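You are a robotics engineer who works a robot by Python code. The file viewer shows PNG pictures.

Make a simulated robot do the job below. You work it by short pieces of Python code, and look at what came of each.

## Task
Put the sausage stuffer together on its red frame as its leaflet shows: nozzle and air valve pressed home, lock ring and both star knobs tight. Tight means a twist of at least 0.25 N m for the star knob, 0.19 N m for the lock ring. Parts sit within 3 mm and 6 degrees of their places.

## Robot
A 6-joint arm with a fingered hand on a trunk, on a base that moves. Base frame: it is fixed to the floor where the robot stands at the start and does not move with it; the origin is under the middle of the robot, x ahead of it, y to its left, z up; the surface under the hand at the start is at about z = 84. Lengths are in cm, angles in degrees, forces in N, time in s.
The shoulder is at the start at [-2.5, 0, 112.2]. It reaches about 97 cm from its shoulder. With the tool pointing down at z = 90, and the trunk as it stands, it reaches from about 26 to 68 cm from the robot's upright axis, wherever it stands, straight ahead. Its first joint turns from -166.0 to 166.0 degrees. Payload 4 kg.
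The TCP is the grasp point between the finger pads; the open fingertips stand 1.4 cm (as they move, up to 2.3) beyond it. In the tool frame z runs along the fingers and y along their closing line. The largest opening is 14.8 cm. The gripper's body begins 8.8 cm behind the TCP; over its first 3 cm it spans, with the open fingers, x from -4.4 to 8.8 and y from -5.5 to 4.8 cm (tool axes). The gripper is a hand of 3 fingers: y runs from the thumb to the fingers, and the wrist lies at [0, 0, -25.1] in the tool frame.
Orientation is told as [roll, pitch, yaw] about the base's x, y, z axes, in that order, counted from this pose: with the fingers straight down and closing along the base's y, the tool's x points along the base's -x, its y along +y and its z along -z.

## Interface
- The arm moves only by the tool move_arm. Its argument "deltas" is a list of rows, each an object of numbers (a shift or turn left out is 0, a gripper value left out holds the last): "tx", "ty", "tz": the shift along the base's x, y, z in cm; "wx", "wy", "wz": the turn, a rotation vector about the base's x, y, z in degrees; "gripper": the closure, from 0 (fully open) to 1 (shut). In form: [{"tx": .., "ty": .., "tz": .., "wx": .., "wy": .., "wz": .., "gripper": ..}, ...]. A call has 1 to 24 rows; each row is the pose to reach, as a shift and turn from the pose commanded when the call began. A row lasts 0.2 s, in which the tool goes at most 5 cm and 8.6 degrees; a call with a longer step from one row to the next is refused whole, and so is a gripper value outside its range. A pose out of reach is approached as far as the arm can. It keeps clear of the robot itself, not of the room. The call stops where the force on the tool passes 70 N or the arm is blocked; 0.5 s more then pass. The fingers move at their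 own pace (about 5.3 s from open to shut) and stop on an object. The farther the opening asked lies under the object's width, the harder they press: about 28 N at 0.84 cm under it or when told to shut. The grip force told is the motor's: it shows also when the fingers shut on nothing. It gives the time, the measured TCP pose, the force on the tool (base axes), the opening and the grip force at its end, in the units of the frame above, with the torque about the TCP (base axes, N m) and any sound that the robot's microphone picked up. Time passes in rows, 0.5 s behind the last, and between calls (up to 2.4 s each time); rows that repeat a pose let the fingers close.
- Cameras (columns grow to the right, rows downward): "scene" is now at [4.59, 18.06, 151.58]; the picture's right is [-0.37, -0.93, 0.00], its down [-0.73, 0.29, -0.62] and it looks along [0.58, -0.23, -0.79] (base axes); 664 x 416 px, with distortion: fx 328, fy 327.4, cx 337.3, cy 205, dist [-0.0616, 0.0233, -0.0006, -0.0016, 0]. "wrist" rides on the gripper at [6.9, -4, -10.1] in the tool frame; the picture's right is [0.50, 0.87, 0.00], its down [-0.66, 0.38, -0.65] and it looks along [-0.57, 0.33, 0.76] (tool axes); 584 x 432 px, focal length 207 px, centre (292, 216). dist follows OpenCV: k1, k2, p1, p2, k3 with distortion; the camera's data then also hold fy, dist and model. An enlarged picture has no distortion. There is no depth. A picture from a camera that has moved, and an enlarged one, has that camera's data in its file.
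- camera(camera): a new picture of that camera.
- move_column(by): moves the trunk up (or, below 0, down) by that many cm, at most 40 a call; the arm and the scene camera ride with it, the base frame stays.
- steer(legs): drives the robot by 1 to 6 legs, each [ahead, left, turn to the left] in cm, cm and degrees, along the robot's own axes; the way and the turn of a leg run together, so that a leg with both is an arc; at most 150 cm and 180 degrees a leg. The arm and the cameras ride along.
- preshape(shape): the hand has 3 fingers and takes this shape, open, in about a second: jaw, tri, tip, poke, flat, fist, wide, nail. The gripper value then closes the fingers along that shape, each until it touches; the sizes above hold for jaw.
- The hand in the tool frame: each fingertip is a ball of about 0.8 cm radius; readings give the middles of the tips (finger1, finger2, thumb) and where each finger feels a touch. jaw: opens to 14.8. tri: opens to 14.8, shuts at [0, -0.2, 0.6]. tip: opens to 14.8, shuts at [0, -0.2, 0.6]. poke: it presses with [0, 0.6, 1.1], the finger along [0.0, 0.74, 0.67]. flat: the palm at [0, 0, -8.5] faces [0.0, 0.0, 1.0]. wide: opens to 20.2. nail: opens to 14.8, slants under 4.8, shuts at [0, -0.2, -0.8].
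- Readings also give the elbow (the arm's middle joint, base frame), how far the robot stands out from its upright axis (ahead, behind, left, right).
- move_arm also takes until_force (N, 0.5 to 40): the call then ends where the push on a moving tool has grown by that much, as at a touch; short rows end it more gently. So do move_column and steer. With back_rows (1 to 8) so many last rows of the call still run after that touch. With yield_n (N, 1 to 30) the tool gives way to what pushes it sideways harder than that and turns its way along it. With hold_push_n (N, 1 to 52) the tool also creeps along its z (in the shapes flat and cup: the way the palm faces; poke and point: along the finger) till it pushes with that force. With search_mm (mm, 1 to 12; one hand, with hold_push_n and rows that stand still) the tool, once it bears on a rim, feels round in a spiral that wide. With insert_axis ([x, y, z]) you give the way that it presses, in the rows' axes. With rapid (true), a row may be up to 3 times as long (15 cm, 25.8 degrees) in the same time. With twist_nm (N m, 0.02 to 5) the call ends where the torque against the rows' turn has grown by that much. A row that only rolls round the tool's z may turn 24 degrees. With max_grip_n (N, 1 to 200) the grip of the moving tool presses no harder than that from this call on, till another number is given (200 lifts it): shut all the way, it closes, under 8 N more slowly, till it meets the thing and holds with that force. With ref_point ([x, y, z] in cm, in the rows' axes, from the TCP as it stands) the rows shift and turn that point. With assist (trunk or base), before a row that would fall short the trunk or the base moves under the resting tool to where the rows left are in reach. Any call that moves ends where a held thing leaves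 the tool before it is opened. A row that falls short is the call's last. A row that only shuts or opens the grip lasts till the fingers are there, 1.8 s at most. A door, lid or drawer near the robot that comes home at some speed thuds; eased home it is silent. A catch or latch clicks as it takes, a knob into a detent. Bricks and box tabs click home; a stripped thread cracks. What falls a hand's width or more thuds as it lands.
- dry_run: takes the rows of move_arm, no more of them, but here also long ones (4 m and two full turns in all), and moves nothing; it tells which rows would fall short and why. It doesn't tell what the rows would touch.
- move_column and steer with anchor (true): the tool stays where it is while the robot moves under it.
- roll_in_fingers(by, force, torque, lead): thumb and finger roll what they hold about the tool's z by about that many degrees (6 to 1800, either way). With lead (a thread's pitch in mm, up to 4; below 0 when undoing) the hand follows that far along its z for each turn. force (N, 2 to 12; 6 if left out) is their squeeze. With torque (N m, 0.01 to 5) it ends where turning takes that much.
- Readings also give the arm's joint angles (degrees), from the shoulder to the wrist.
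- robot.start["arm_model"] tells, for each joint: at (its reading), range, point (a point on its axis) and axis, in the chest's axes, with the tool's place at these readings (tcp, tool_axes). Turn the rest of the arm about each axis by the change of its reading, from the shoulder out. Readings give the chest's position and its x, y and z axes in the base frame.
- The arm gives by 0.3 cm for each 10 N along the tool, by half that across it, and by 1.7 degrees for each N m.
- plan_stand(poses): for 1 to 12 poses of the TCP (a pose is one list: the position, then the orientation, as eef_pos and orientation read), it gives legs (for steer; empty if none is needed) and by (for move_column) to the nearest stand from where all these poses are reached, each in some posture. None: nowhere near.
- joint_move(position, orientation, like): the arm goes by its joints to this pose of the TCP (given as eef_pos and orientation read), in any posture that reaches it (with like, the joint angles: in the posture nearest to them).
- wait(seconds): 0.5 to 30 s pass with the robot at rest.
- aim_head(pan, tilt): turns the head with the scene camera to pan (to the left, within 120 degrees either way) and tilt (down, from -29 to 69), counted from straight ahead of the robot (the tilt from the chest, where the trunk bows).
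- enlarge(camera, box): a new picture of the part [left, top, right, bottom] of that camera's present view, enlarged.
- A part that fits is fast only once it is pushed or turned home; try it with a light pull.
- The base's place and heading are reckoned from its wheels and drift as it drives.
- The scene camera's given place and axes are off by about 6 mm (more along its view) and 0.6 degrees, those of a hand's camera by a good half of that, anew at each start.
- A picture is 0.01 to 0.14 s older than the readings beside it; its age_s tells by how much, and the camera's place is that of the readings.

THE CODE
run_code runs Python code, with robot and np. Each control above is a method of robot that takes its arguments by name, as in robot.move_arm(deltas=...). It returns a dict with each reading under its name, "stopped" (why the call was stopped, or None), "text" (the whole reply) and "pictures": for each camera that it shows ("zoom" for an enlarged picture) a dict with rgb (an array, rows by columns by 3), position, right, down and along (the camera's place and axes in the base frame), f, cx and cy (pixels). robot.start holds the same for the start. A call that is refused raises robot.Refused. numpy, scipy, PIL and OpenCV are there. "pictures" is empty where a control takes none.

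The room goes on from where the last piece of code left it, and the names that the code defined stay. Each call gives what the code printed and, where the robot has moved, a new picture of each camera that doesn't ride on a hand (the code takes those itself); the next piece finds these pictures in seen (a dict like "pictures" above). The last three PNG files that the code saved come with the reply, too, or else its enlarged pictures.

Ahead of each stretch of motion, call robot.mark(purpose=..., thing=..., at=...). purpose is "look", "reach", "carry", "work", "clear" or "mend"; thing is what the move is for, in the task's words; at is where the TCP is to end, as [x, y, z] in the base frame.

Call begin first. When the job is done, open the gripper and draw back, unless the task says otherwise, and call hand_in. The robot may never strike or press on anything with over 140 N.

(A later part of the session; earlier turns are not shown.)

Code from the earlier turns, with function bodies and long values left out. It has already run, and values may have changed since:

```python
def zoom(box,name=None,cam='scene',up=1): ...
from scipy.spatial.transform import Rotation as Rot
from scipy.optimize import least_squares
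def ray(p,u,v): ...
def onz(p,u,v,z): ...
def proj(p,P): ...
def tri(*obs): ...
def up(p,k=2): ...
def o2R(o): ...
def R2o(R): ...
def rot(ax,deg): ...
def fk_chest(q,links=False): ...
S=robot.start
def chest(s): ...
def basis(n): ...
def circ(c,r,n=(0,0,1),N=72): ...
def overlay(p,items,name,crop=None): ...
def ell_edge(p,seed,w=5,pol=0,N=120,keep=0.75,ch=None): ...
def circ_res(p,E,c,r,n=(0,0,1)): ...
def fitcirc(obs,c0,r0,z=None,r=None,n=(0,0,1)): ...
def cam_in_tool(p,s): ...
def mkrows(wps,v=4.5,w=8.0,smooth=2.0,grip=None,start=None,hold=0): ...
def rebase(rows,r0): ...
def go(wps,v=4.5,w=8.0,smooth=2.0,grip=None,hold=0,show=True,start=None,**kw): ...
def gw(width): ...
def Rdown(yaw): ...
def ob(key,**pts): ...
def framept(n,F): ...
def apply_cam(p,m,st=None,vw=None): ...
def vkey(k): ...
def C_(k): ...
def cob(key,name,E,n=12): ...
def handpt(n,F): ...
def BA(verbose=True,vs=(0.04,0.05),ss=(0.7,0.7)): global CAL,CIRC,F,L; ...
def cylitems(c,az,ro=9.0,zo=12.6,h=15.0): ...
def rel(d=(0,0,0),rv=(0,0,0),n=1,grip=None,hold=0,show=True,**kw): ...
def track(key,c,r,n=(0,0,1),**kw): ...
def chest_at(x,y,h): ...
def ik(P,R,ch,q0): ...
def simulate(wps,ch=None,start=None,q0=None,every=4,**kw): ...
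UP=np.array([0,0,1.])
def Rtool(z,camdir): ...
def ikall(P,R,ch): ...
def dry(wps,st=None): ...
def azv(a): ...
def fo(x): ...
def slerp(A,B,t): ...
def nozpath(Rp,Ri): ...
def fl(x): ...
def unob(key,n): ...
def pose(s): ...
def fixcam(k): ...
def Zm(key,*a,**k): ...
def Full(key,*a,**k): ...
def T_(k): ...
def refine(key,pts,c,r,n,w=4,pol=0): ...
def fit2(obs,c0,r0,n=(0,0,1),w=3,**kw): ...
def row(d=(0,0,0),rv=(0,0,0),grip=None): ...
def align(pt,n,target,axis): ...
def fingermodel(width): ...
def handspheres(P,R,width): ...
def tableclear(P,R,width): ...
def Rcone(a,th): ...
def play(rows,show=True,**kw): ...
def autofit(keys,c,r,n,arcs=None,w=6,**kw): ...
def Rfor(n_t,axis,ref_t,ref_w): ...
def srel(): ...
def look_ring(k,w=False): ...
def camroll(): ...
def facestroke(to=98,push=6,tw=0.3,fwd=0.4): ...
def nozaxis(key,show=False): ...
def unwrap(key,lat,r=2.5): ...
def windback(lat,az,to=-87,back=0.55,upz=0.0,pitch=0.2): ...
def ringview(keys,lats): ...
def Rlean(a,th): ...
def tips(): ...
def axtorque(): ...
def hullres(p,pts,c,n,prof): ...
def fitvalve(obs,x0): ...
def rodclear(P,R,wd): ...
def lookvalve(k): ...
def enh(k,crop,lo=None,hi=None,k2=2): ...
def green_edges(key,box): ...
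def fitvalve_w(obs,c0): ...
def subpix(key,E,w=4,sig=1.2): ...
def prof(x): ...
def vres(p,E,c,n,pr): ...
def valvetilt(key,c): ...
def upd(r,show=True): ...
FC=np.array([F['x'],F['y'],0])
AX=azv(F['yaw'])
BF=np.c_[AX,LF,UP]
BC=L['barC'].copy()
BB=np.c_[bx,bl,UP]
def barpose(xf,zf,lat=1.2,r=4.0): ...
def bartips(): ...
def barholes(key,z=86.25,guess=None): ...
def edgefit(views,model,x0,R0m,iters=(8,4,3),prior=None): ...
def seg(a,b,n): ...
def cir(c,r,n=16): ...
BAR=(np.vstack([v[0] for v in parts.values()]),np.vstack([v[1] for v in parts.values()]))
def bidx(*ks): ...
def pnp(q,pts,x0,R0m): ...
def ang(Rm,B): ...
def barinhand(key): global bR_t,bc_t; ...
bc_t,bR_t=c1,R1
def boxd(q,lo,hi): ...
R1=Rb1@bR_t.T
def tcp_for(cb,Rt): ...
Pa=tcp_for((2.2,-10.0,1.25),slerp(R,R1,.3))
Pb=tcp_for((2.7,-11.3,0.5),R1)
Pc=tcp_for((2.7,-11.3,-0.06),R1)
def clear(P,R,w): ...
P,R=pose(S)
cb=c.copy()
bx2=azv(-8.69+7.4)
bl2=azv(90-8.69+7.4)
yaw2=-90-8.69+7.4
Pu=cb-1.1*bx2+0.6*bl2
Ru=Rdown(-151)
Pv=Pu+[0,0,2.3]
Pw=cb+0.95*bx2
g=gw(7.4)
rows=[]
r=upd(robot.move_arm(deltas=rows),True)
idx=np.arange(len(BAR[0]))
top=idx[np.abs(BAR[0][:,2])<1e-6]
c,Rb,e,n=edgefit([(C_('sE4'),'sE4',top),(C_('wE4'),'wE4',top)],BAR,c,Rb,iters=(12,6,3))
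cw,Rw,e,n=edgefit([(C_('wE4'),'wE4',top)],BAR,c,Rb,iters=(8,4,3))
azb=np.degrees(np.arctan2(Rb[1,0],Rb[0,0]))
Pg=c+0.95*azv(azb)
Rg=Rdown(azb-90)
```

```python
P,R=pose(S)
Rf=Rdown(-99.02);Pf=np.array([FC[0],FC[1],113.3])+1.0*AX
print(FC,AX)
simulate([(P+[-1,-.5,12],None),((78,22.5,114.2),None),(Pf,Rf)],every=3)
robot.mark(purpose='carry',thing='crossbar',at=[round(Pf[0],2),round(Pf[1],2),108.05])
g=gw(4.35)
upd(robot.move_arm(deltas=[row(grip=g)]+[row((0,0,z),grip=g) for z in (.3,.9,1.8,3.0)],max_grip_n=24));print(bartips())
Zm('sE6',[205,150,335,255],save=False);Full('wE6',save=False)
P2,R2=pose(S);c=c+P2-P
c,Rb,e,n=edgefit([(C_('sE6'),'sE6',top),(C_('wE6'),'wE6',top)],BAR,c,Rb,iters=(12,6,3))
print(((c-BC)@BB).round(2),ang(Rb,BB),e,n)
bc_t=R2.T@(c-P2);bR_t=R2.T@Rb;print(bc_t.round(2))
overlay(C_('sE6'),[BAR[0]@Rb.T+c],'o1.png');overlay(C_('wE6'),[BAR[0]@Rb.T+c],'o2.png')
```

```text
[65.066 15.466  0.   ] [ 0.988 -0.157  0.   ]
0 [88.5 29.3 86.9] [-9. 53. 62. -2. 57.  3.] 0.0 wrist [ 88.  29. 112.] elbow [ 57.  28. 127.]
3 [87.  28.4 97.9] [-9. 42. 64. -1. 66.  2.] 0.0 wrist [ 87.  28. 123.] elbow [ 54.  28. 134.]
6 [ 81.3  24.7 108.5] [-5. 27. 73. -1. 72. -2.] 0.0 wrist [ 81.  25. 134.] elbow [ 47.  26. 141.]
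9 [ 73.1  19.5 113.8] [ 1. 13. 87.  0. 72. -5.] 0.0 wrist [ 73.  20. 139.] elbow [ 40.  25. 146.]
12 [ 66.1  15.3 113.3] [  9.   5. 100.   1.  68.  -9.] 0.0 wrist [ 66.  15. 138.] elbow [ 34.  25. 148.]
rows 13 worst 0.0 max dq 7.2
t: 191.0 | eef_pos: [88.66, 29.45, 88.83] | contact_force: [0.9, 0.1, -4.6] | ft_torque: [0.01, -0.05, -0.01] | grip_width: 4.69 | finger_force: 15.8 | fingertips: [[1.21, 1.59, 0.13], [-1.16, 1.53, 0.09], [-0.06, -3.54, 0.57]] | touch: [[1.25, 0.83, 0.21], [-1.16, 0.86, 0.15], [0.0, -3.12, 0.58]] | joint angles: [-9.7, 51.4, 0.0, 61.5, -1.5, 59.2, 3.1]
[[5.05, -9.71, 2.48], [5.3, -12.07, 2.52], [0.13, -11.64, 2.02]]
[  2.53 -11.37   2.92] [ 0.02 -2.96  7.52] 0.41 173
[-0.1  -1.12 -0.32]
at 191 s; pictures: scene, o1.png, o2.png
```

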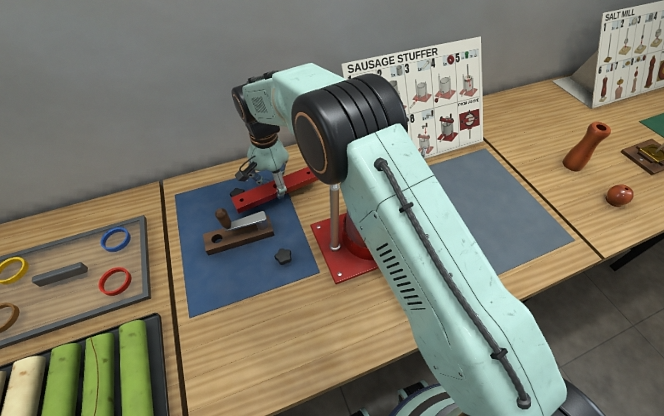

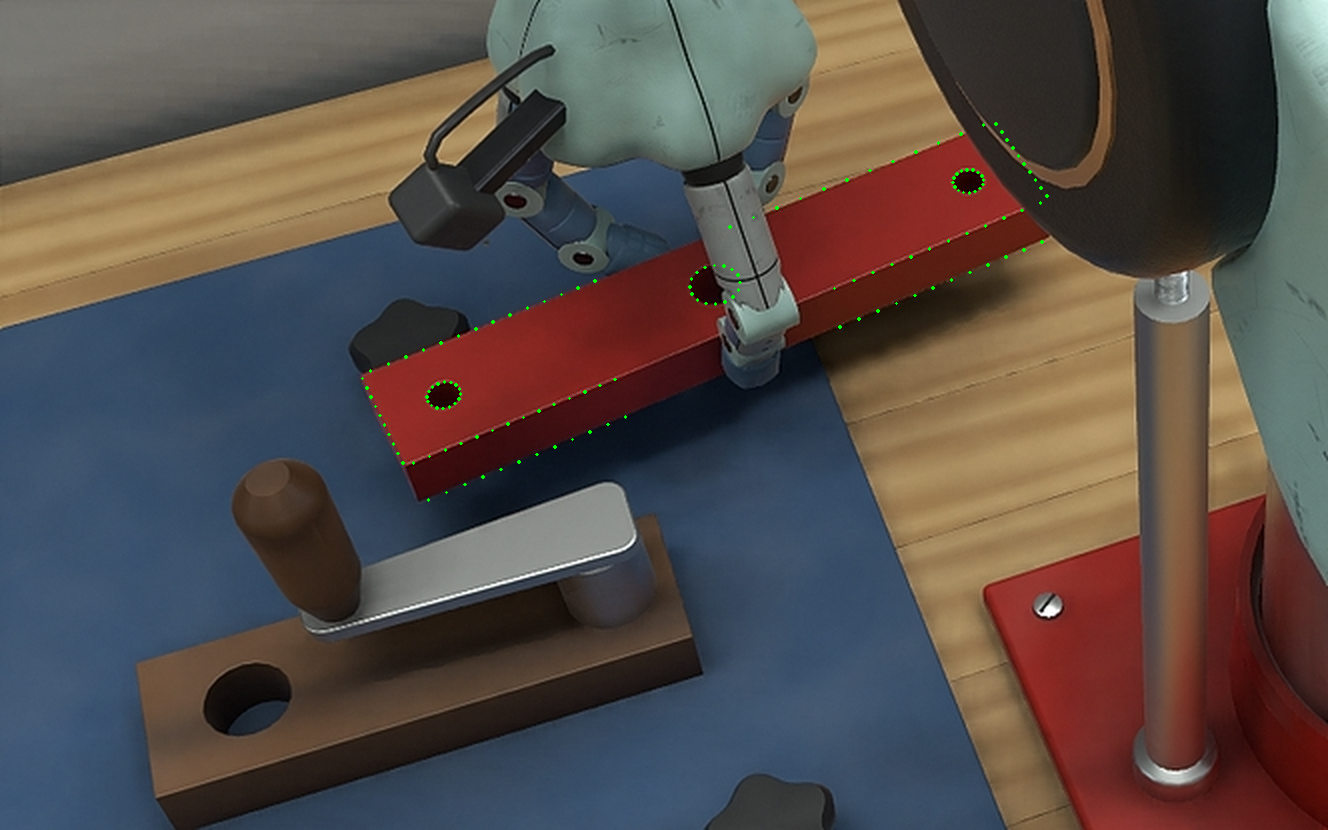

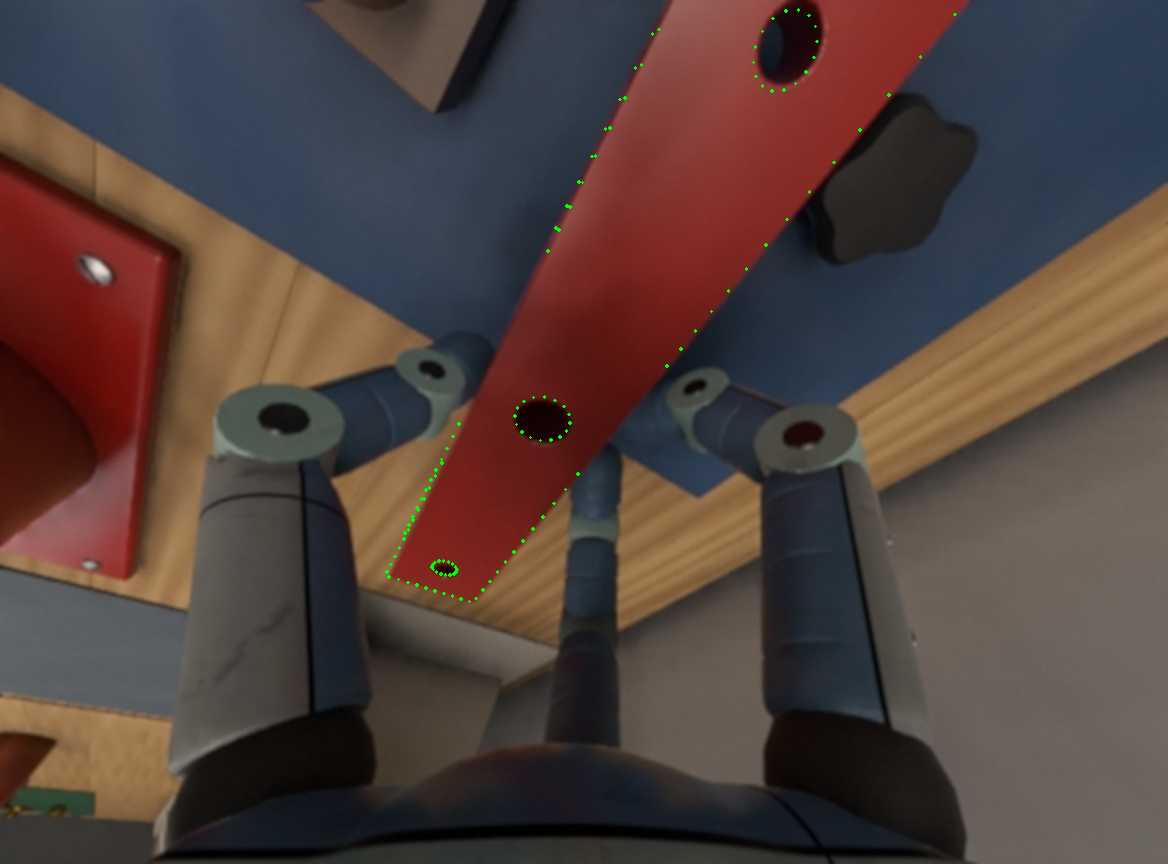

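```python
ct,Rt,e,n=edgefit([(T_('wE6'),'wE6',top)],BAR,bc_t,bR_t,iters=(10,5,3));print(ct.round(2),ang(R2@Rt,BB),e,n)
P,R=pose(S)
Rf=BF@bR_t.T;Pf=np.array([FC[0],FC[1],114.1])-Rf@bc_t
print(Pf,ang(Rf,Rdown(-99)))
go([(P+[-1.5,-.8,10],None),((79,23,114.8),slerp(R,Rf,.5)),(Pf+[2,1,.9],Rf),(Pf,Rf)],v=3.3,smooth=3,grip=g)
P,R=pose(S);c=P+R@bc_t;Rb=R@bR_t
sc=robot.camera(camera='scene')['pictures']['scene'];uv=proj(sc,c)[0];print(uv)
Zm('sE7',[uv[0]-100,uv[1]-55,uv[0]+100,uv[1]+70],save=False);Full('wE7',save=False)
st=[circ(np.r_[L[k][:2],z],r,N=24) for k in ('tL','tR') for z,r in ((110.07,.43),(106.47,1.0))]
overlay(C_('sE7'),[BAR[0]@Rb.T+c,np.vstack(st)],'o1.png');overlay(C_('wE7'),[BAR[0]@Rb.T+c,np.vstack(st)],'o2.png')
```

```text
[-0.05 -1.12 -0.49] [ 0.67 -1.99  8.03] 0.6 98
[ 66.175  15.392 113.725] [2.7  0.19 0.01]
t: 194.9 | eef_pos: [66.21, 15.37, 113.79] | contact_force: [-0.8, 0.2, -3.8] | ft_torque: [-0.04, -0.03, 0.02] | grip_width: 4.58 | finger_force: 7.8 | fingertips: [[1.49, 1.57, 0.38], [-1.51, 1.58, 0.21], [-0.06, -3.54, 0.57]] | touch: [[1.57, 0.98, 0.36], [-1.48, 1.0, 0.28], [-0.02, -2.97, 0.59]] | joint angles: [8.8, 6.3, 0.0, 97.0, 1.3, 71.8, -8.4]
[390.107 143.205]
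at 195 s; pictures: scene, o1.png, o2.png
```

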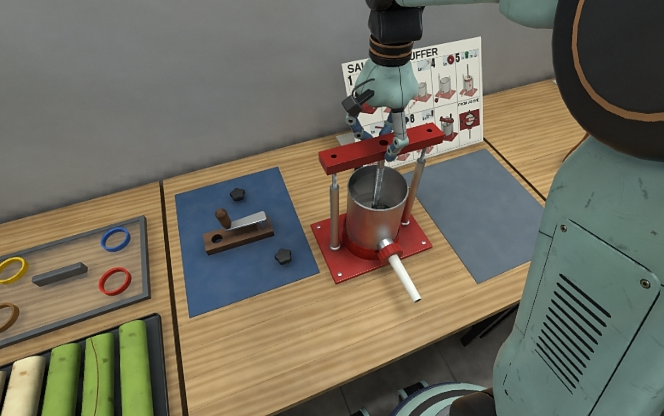

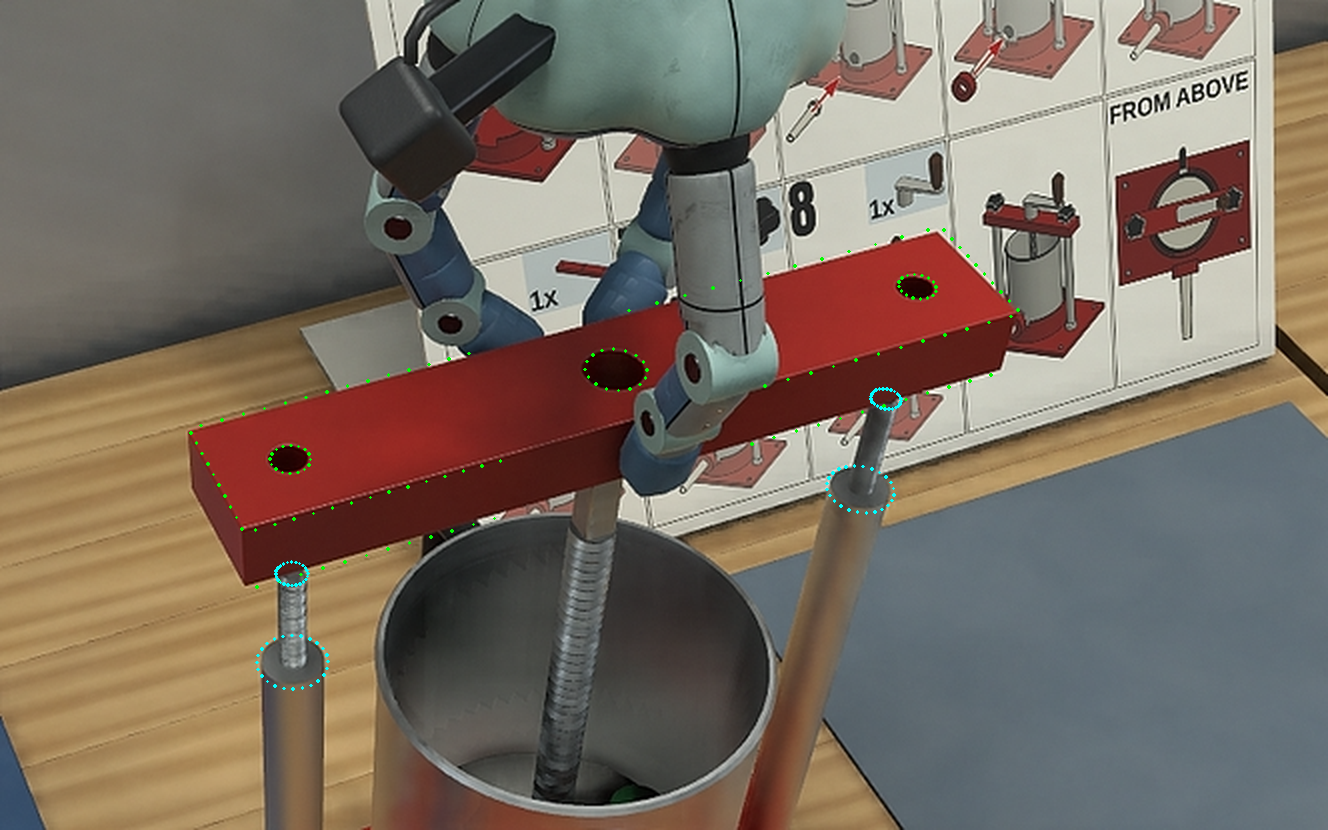

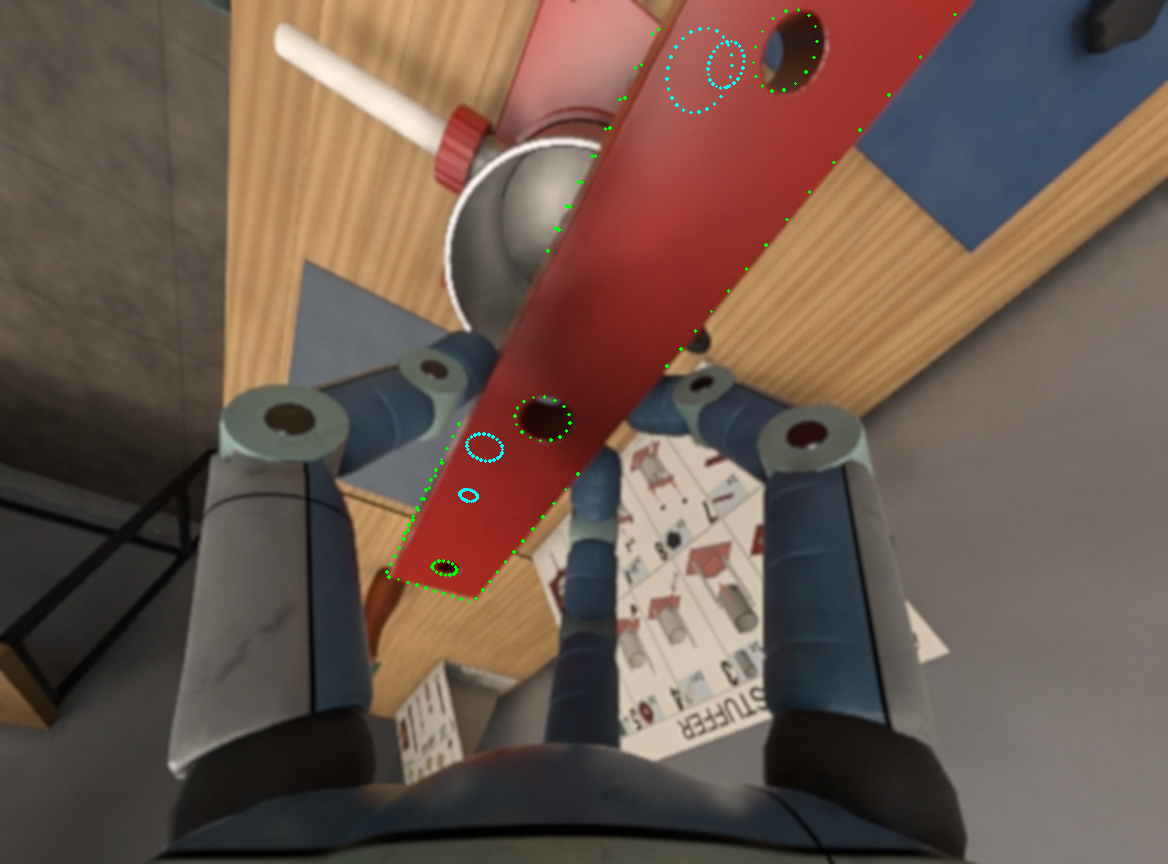

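```python
def barfit(sk,wk,c,Rb,it=(12,6,3)):
    P,R=pose(S)
    vis=idx
    c1,R1_,e,n=edgefit([(C_(sk),sk,vis),(C_(wk),wk,top)],BAR,c,Rb,iters=it);print('both',((c1-FC)@BF).round(2),ang(R1_,BF),e,n)
    c2,R2_,e,n=edgefit([(C_(sk),sk,vis)],BAR,c1,R1_,iters=(6,3,3));print('scene',((c2-FC)@BF).round(2),ang(R2_,BF),e,n)
    c3,R3_,e,n=edgefit([(C_(wk),wk,top)],BAR,c1,R1_,iters=(8,4,3));print('wrist',((c3-FC)@BF).round(2),ang(R3_,BF),e,n)
    return c1,R1_
c,Rb=barfit('sE7','wE7',c,Rb)
q=C_('sE7')
for k in ('tL','tR'):
    u,v=proj(sc,np.r_[L[k][:2],108.5])[0];Zm('sE7'+k,[u-24,v-15,u+24,v+15],save=False)
    overlay(C_('sE7'+k),[BAR[0]@Rb.T+c,np.vstack(st)],'o'+k+'.png')
u,v=proj(sc,np.r_[FC[:2],108.5])[0];Zm('sE7r',[u-32,v-20,u+32,v+20],save=False)
overlay(C_('sE7r'),[BAR[0]@Rb.T+c,circ(FC+[0,0,108.6],.72),circ(FC+[0,0,104],.72)],'or.png')
print(((L['tL']-FC)@BF).round(2),((L['tR']-FC)@BF).round(2))
```

```text
both [  0.17  -0.03 114.02] [ 0.21  2.51 -0.38] 0.38 201
scene [  0.33  -0.11 113.86] [-0.08  2.38 -0.67] 0.43 134
wrist [  0.13   0.05 114.15] [ 0.51  2.97 -0.27] 0.44 87
[ -0.     9.21 110.07] [ -0.    -9.2  110.07]
at 195 s; pictures: otL.png, otR.png, or.png
```

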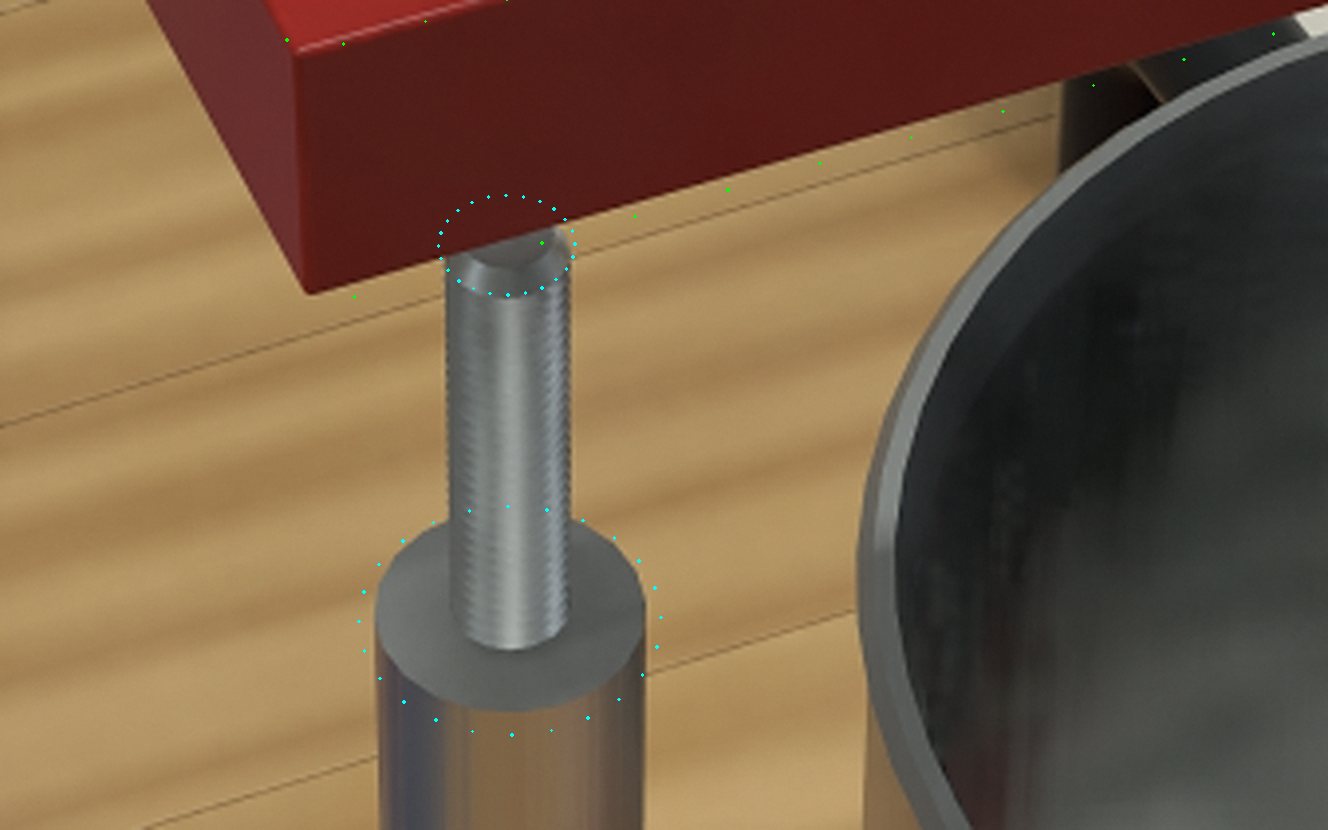

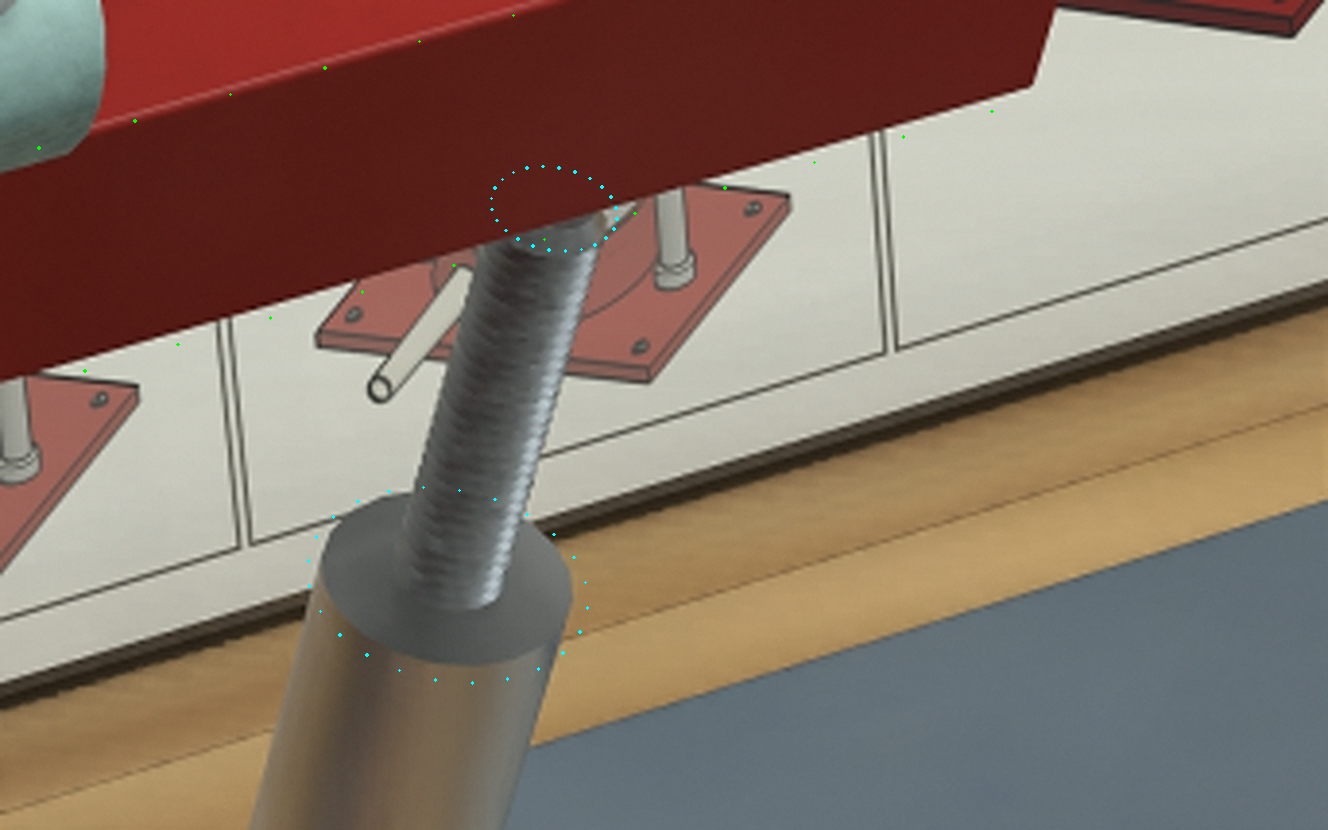

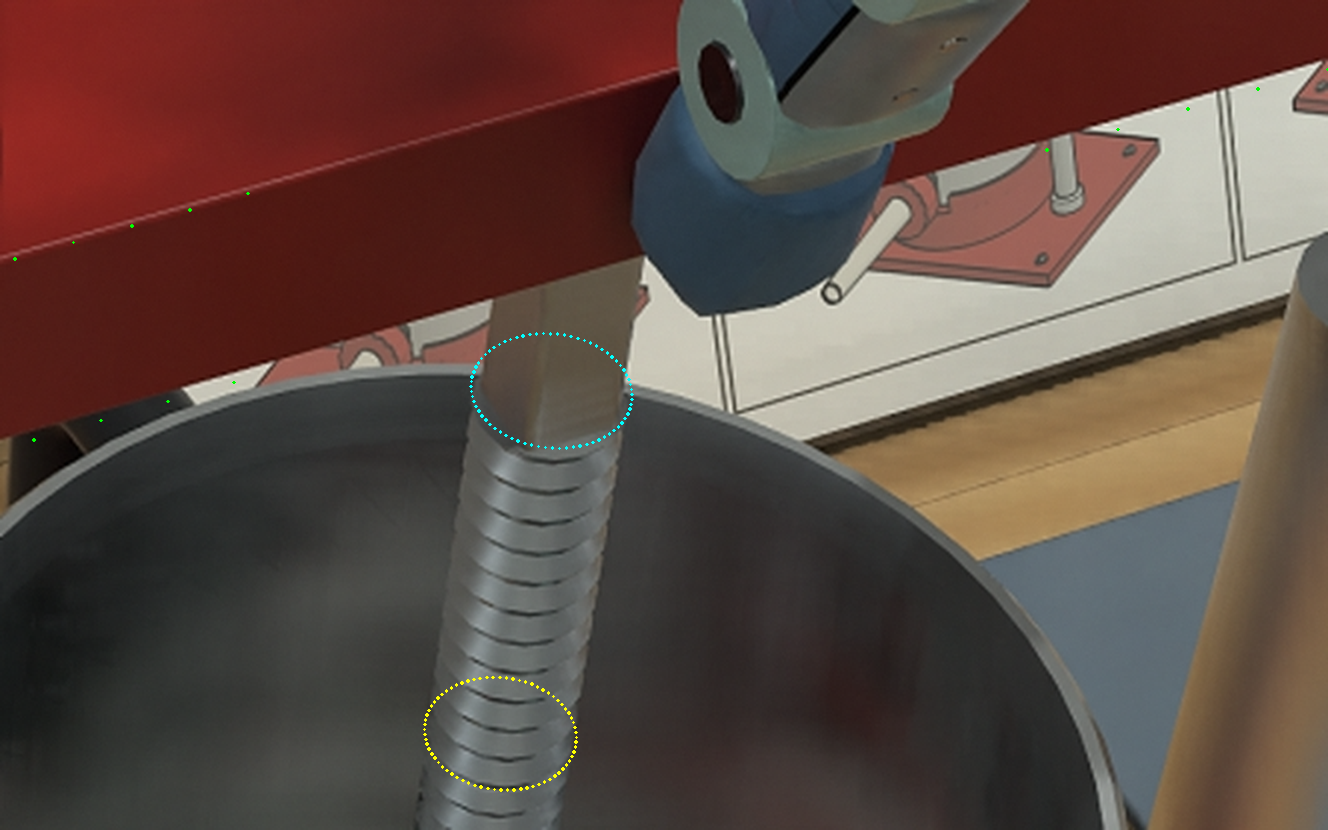

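```python
P,R=pose(S);bc_t=R.T@(c-P);bR_t=R.T@Rb
Rf=BF@bR_t.T;Pf=np.array([FC[0],FC[1],113.3])-Rf@bc_t
rv=np.degrees(Rot.from_matrix(Rf@R.T).as_rotvec());d=Pf-P;print(d.round(2),rv.round(2))
rows=[row(d*.5,rv*.5),row(d,rv)]+[row(d+[0,0,-z],rv) for z in (.25,.5,.75,1.0,1.25,1.5,1.9,2.3,2.7,3.1,3.5,3.9,4.3,4.6,4.85,5.1)]
upd(robot.move_arm(deltas=rows,until_force=3.0))
P,R=pose(S);c=P+R@bc_t;Rb=R@bR_t;print(((c-FC)@BF).round(2))
sc=robot.camera(camera='scene')['pictures']['scene'];uv=proj(sc,c)[0]
Zm('sE8',[uv[0]-80,uv[1]-50,uv[0]+80,uv[1]+50],save=False);Full('wE8',save=False)
c,Rb=barfit('sE8','wE8',c,Rb)
overlay(C_('sE8'),[BAR[0]@Rb.T+c,np.vstack(st)],'o1.png');overlay(C_('wE8'),[BAR[0]@Rb.T+c,np.vstack(st)],'o2.png')
```

```text
[-0.16  0.06 -0.68] [-0.6  -2.45  0.38]
t: 198.8 | eef_pos: [65.99, 15.27, 108.53] | contact_force: [0.5, -0.3, -3.0] | ft_torque: [-0.03, -0.01, 0.02] | grip_width: 4.67 | finger_force: 10.2 | fingertips: [[1.6, 1.64, 0.32], [-1.62, 1.68, 0.36], [-0.06, -3.54, 0.57]] | touch: [[1.58, 1.1, 0.28], [-1.6, 0.95, 0.31], [0.01, -2.9, 0.53]] | joint angles: [8.8, 7.4, 0.0, 104.6, 1.3, 60.7, -8.6] | stopped in row 17: the force on the tool changed by as much as was asked; the commanded pose now lies on the row's line, as far along as the tool got
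[  0.05  -0.17 108.72]
both [  0.03  -0.12 108.51] [ 0.15 -0.74 -0.19] 0.39 183
scene [  0.59  -0.43 107.85] [-1.56 -2.06 -1.5 ] 0.34 122
wrist [  0.05  -0.09 108.44] [-0.27 -0.78 -0.46] 0.57 84
at 199 s; pictures: scene, o1.png, o2.png
```

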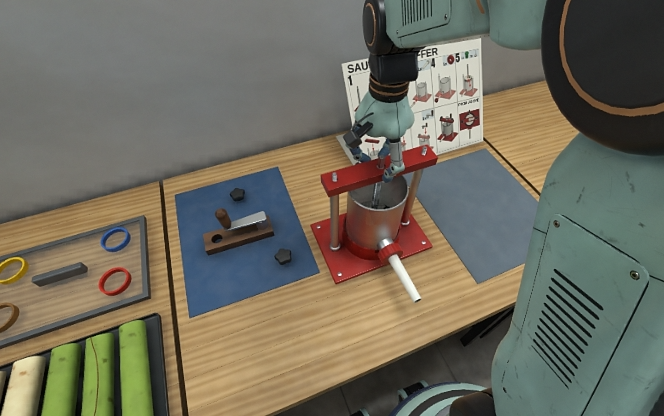

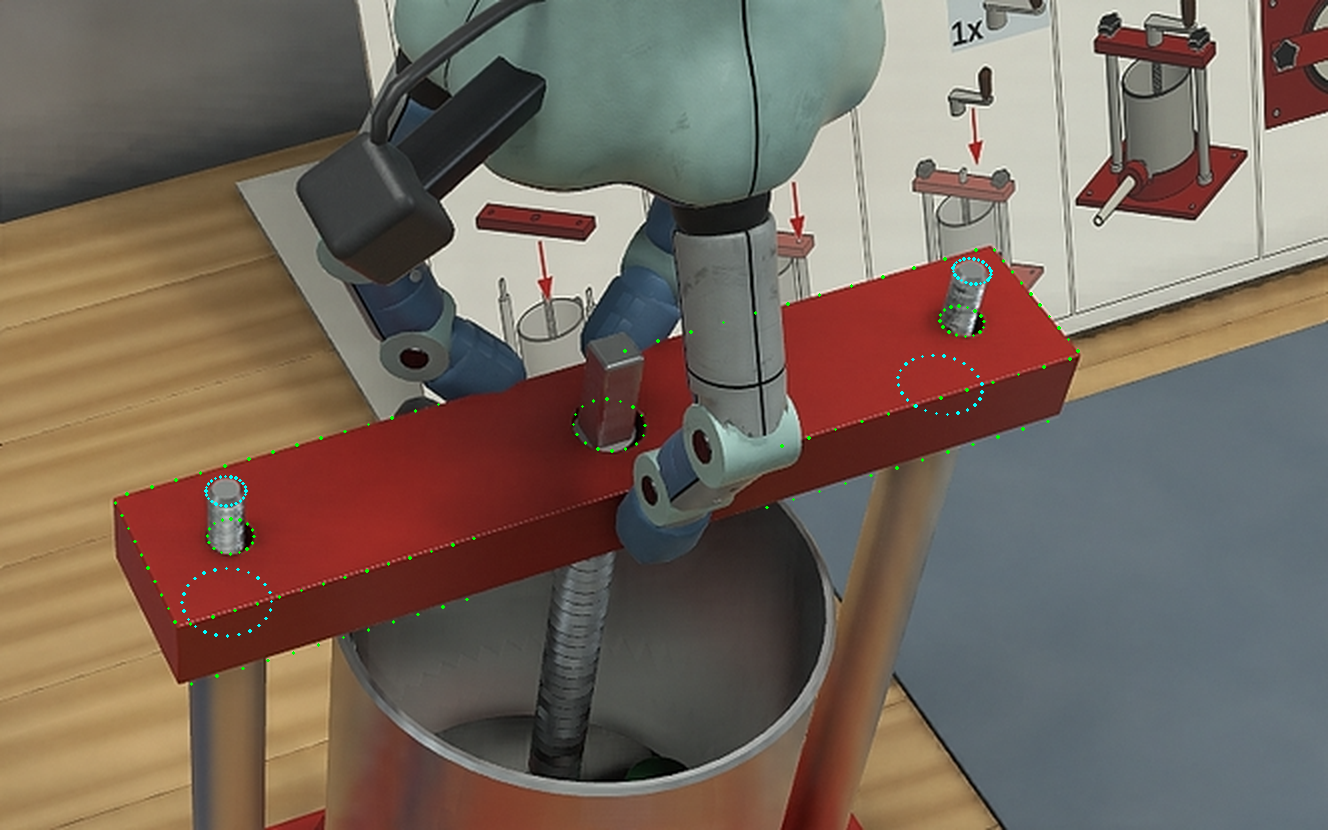

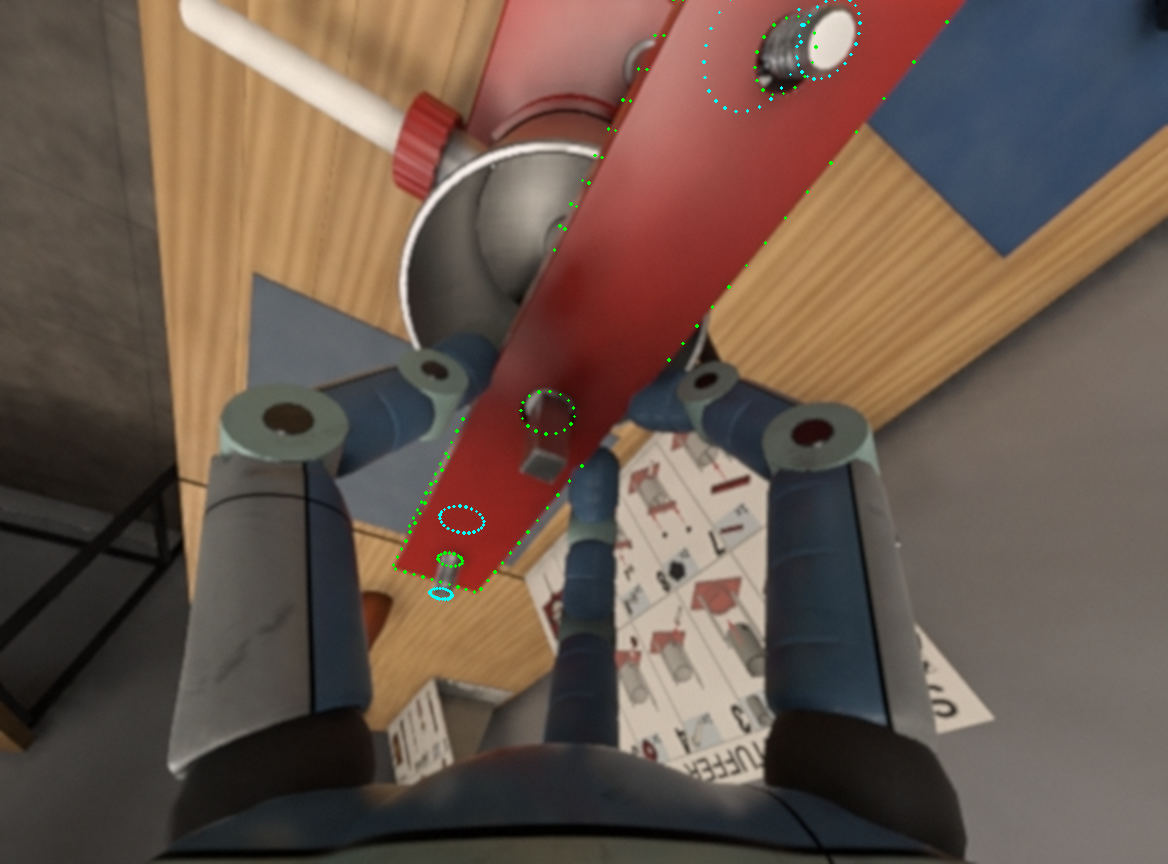

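```python
for k in ('knob1','knob2'):
    u,v=proj(sc,L[k]-[0,0,.7])[0];Zm('sF'+k,[u-20,v-12.5,u+20,v+12.5])
Zm('sFw',[330,0,530,125])
```

```text
at 199 s; pictures: sFknob1.png, sFknob2.png, sFw.png
```

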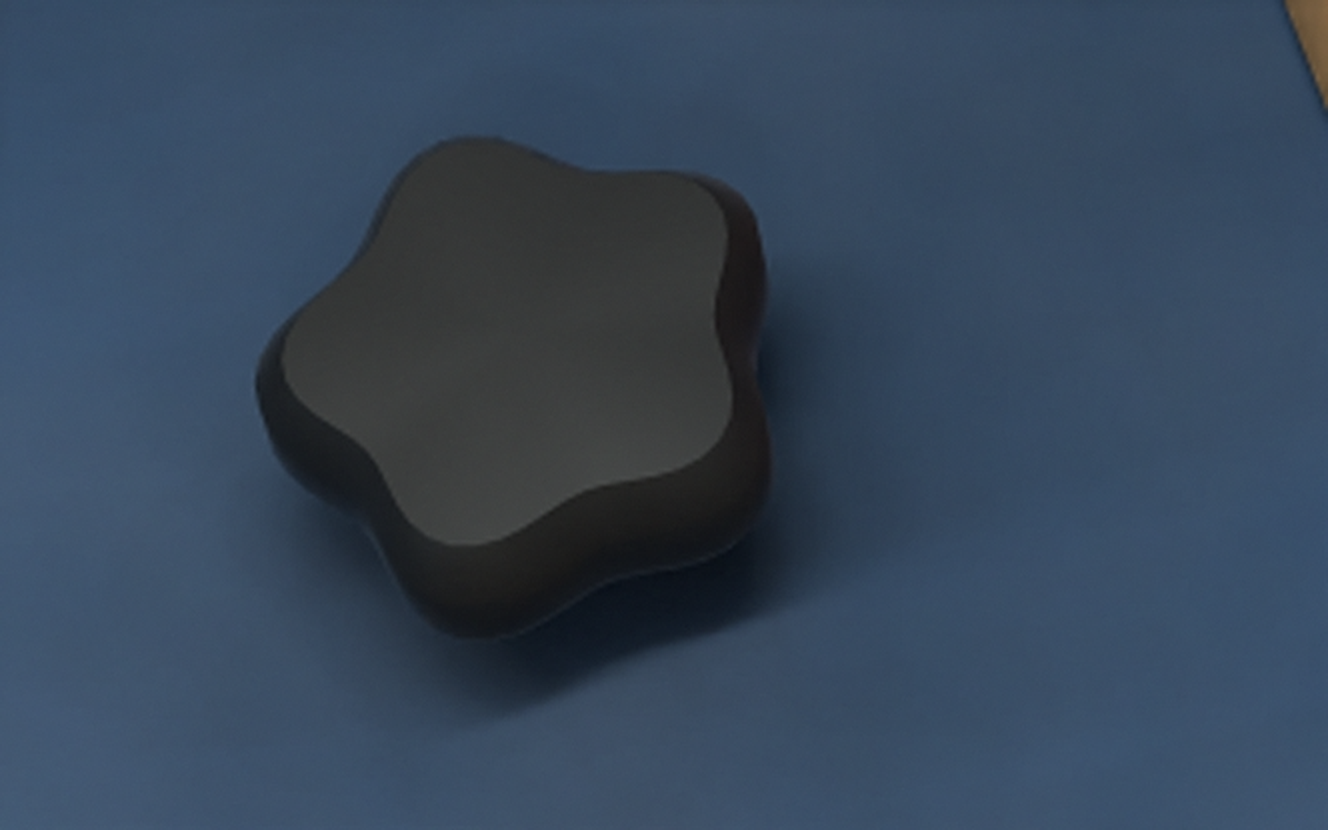

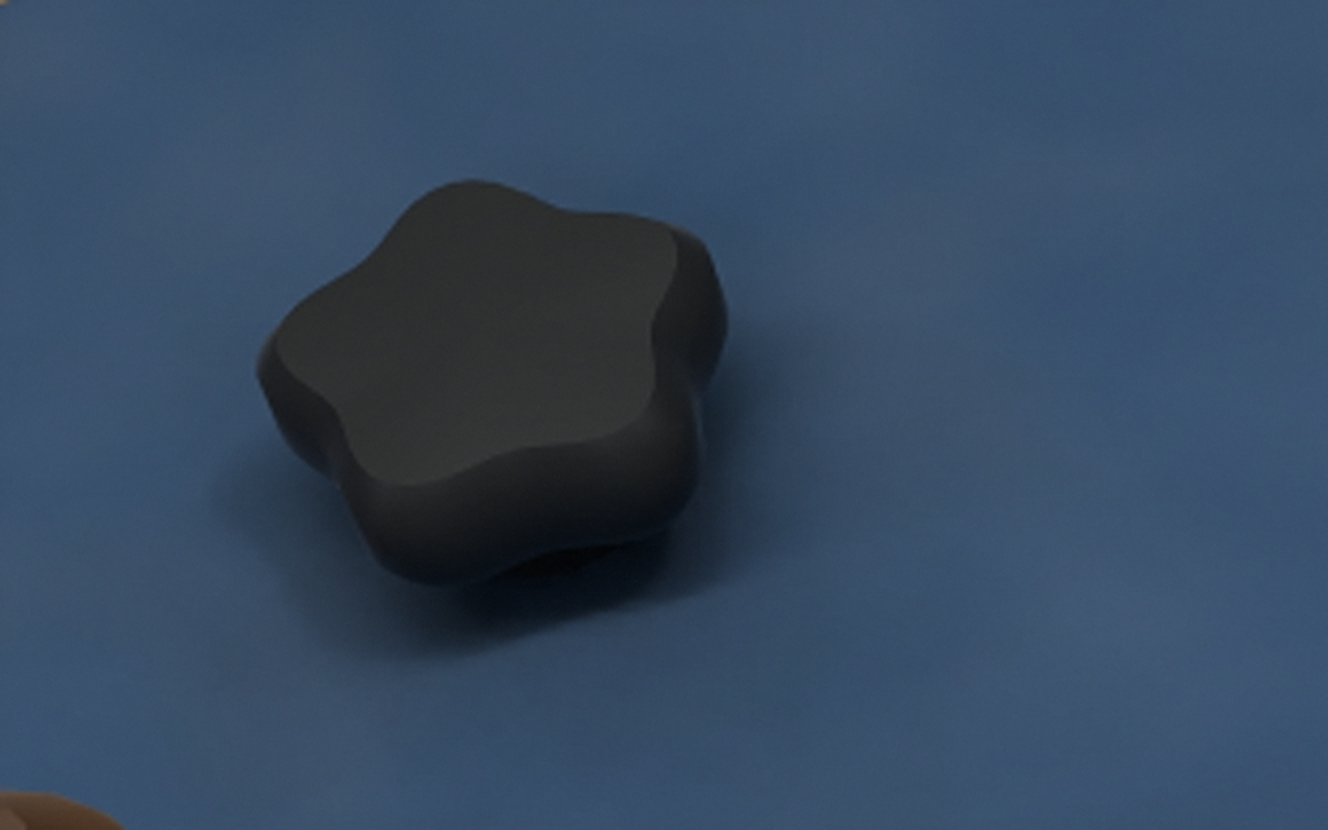

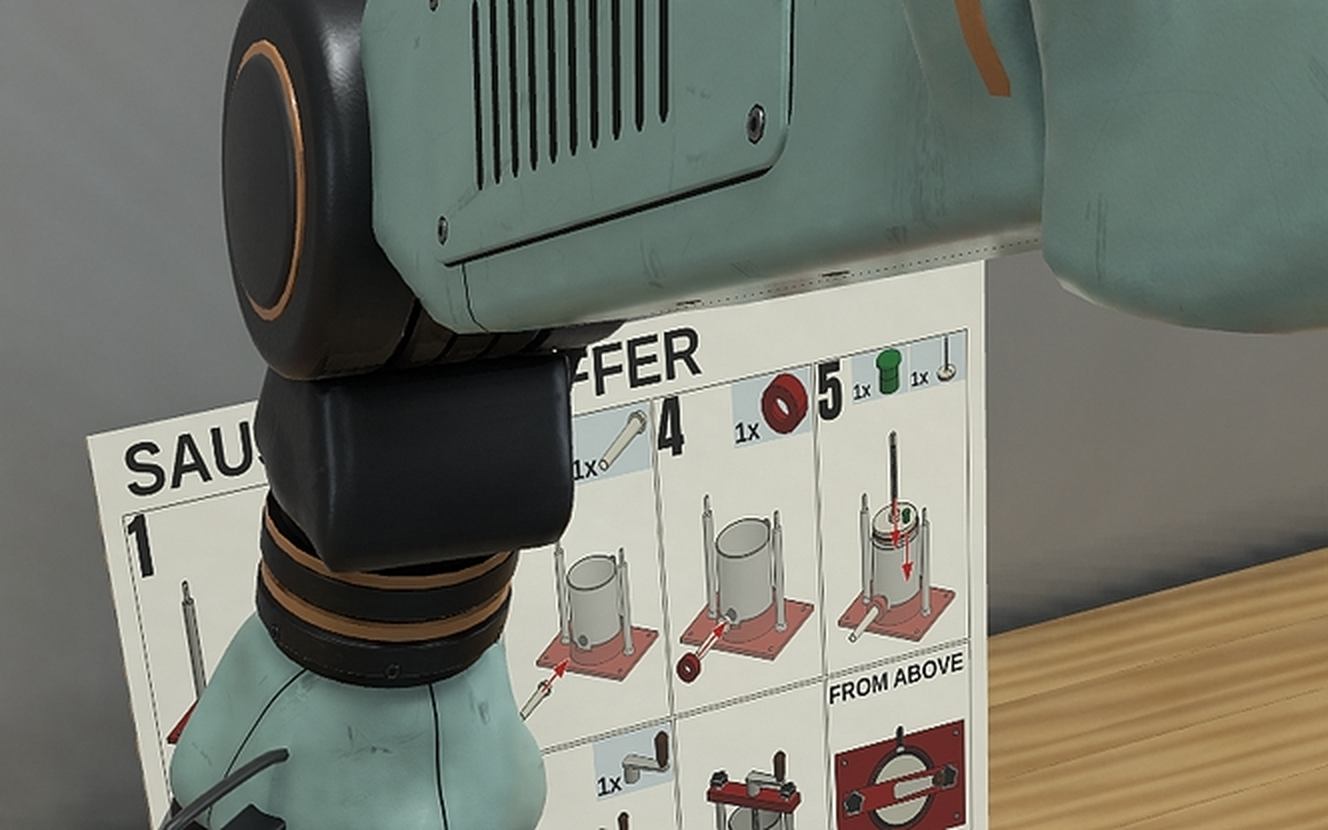

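```python
def star(r0,a,z=0,N=100):
    t=np.linspace(0,2*np.pi,N,endpoint=False);r=r0+a*np.cos(5*t);dr=-5*a*np.sin(5*t)
    Pm=np.c_[r*np.cos(t),r*np.sin(t),z+0*t];Tm=np.c_[dr*np.cos(t)-r*np.sin(t),dr*np.sin(t)+r*np.cos(t),0*t]
    return Pm,Tm/np.linalg.norm(Tm,axis=1)[:,None]
def starres(q,E,c,phi,r0,a):
    X=np.array([onz(q,u,v,c[2]) for u,v in E])-c;t=np.arctan2(X[:,1],X[:,0]);return np.hypot(X[:,0],X[:,1])-r0-a*np.cos(5*(t-np.radians(phi)))
E1=[(282,355),(300,403),(365,445),(410,522),(462,545),(520,531),(590,492),(680,468),(731,410),(716,310),(727,235),(700,185),(600,172),(480,140),(410,170),(360,258),(300,317)]
E2=[(277,350),(300,382),(335,410),(360,468),(400,485),(460,472),(530,448),(610,433),(654,385),(653,330),(677,255),(650,219),(570,210),(475,182),(420,200),(365,262),(300,305)]
Ew=[(869,218),(885,240),(902,270),(910,303),(960,296),(1020,282),(1055,222),(1097,170),(1075,134),(1040,112),(1000,108),(950,145),(900,180)]
def f(x):
    c2=np.array([x[0],x[1],x[4]]);c1=np.array([x[2],x[3],x[4]])
    return np.r_[starres(C_('sFknob2'),E2,c2,x[5],x[7],x[8]),starres(C_('wE5'),Ew,c2,x[5],x[7],x[8])*.5,starres(C_('sFknob1'),E1,c1,x[6],x[7],x[8])]
best=min((least_squares(f,[*L['knob2'][:2],*L['knob1'][:2],86.3,p,p2,1.7,.2],bounds=([-1e3]*8+[0],[1e3]*9)) for p in (0,24,48) for p2 in (0,24,48)),key=lambda s:s.cost);x=best.x;print(x.round(2),np.abs(best.fun).max())
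K2=np.array([x[0],x[1],x[4]]);K1=np.array([x[2],x[3],x[4]]);ph2,ph1,kr,ka=x[5:]
def knobpts(c,Rk): return [star(kr,ka)[0]@Rk.T+c,star(kr*1.12,ka*1.12,-.35)[0]@Rk.T+c,star(kr*1.12,ka*1.12,-.95)[0]@Rk.T+c,circ(c+Rk@[0,0,84.14-K1[2]],.9,Rk[:,2])]
overlay(C_('sFknob1'),knobpts(K1,rot(UP,ph1)),'o1.png');overlay(C_('sFknob2'),knobpts(K2,rot(UP,ph2)),'o2.png')
overlay(C_('wE5'),knobpts(K2,rot(UP,ph2)),'o3.png',crop=(800,50,1168,350)).resize((1104,900)).save('o3.png')
P,R=pose(S);W=P-25.06*R[:,2];ax5=azv(90-8.3-8.8);o,d=ray(C_('sFw'),262,180)
print('half width',np.linalg.lstsq(np.c_[ax5,-d],o-W,rcond=None)[0])
```

```text
[ 92.57  38.52  69.82  36.11  86.93 -10.64 -78.09   1.63   0.17] 0.24065178024927758
half width [ 3.682 46.934]
at 199 s; pictures: o1.png, o2.png, o3.png
```

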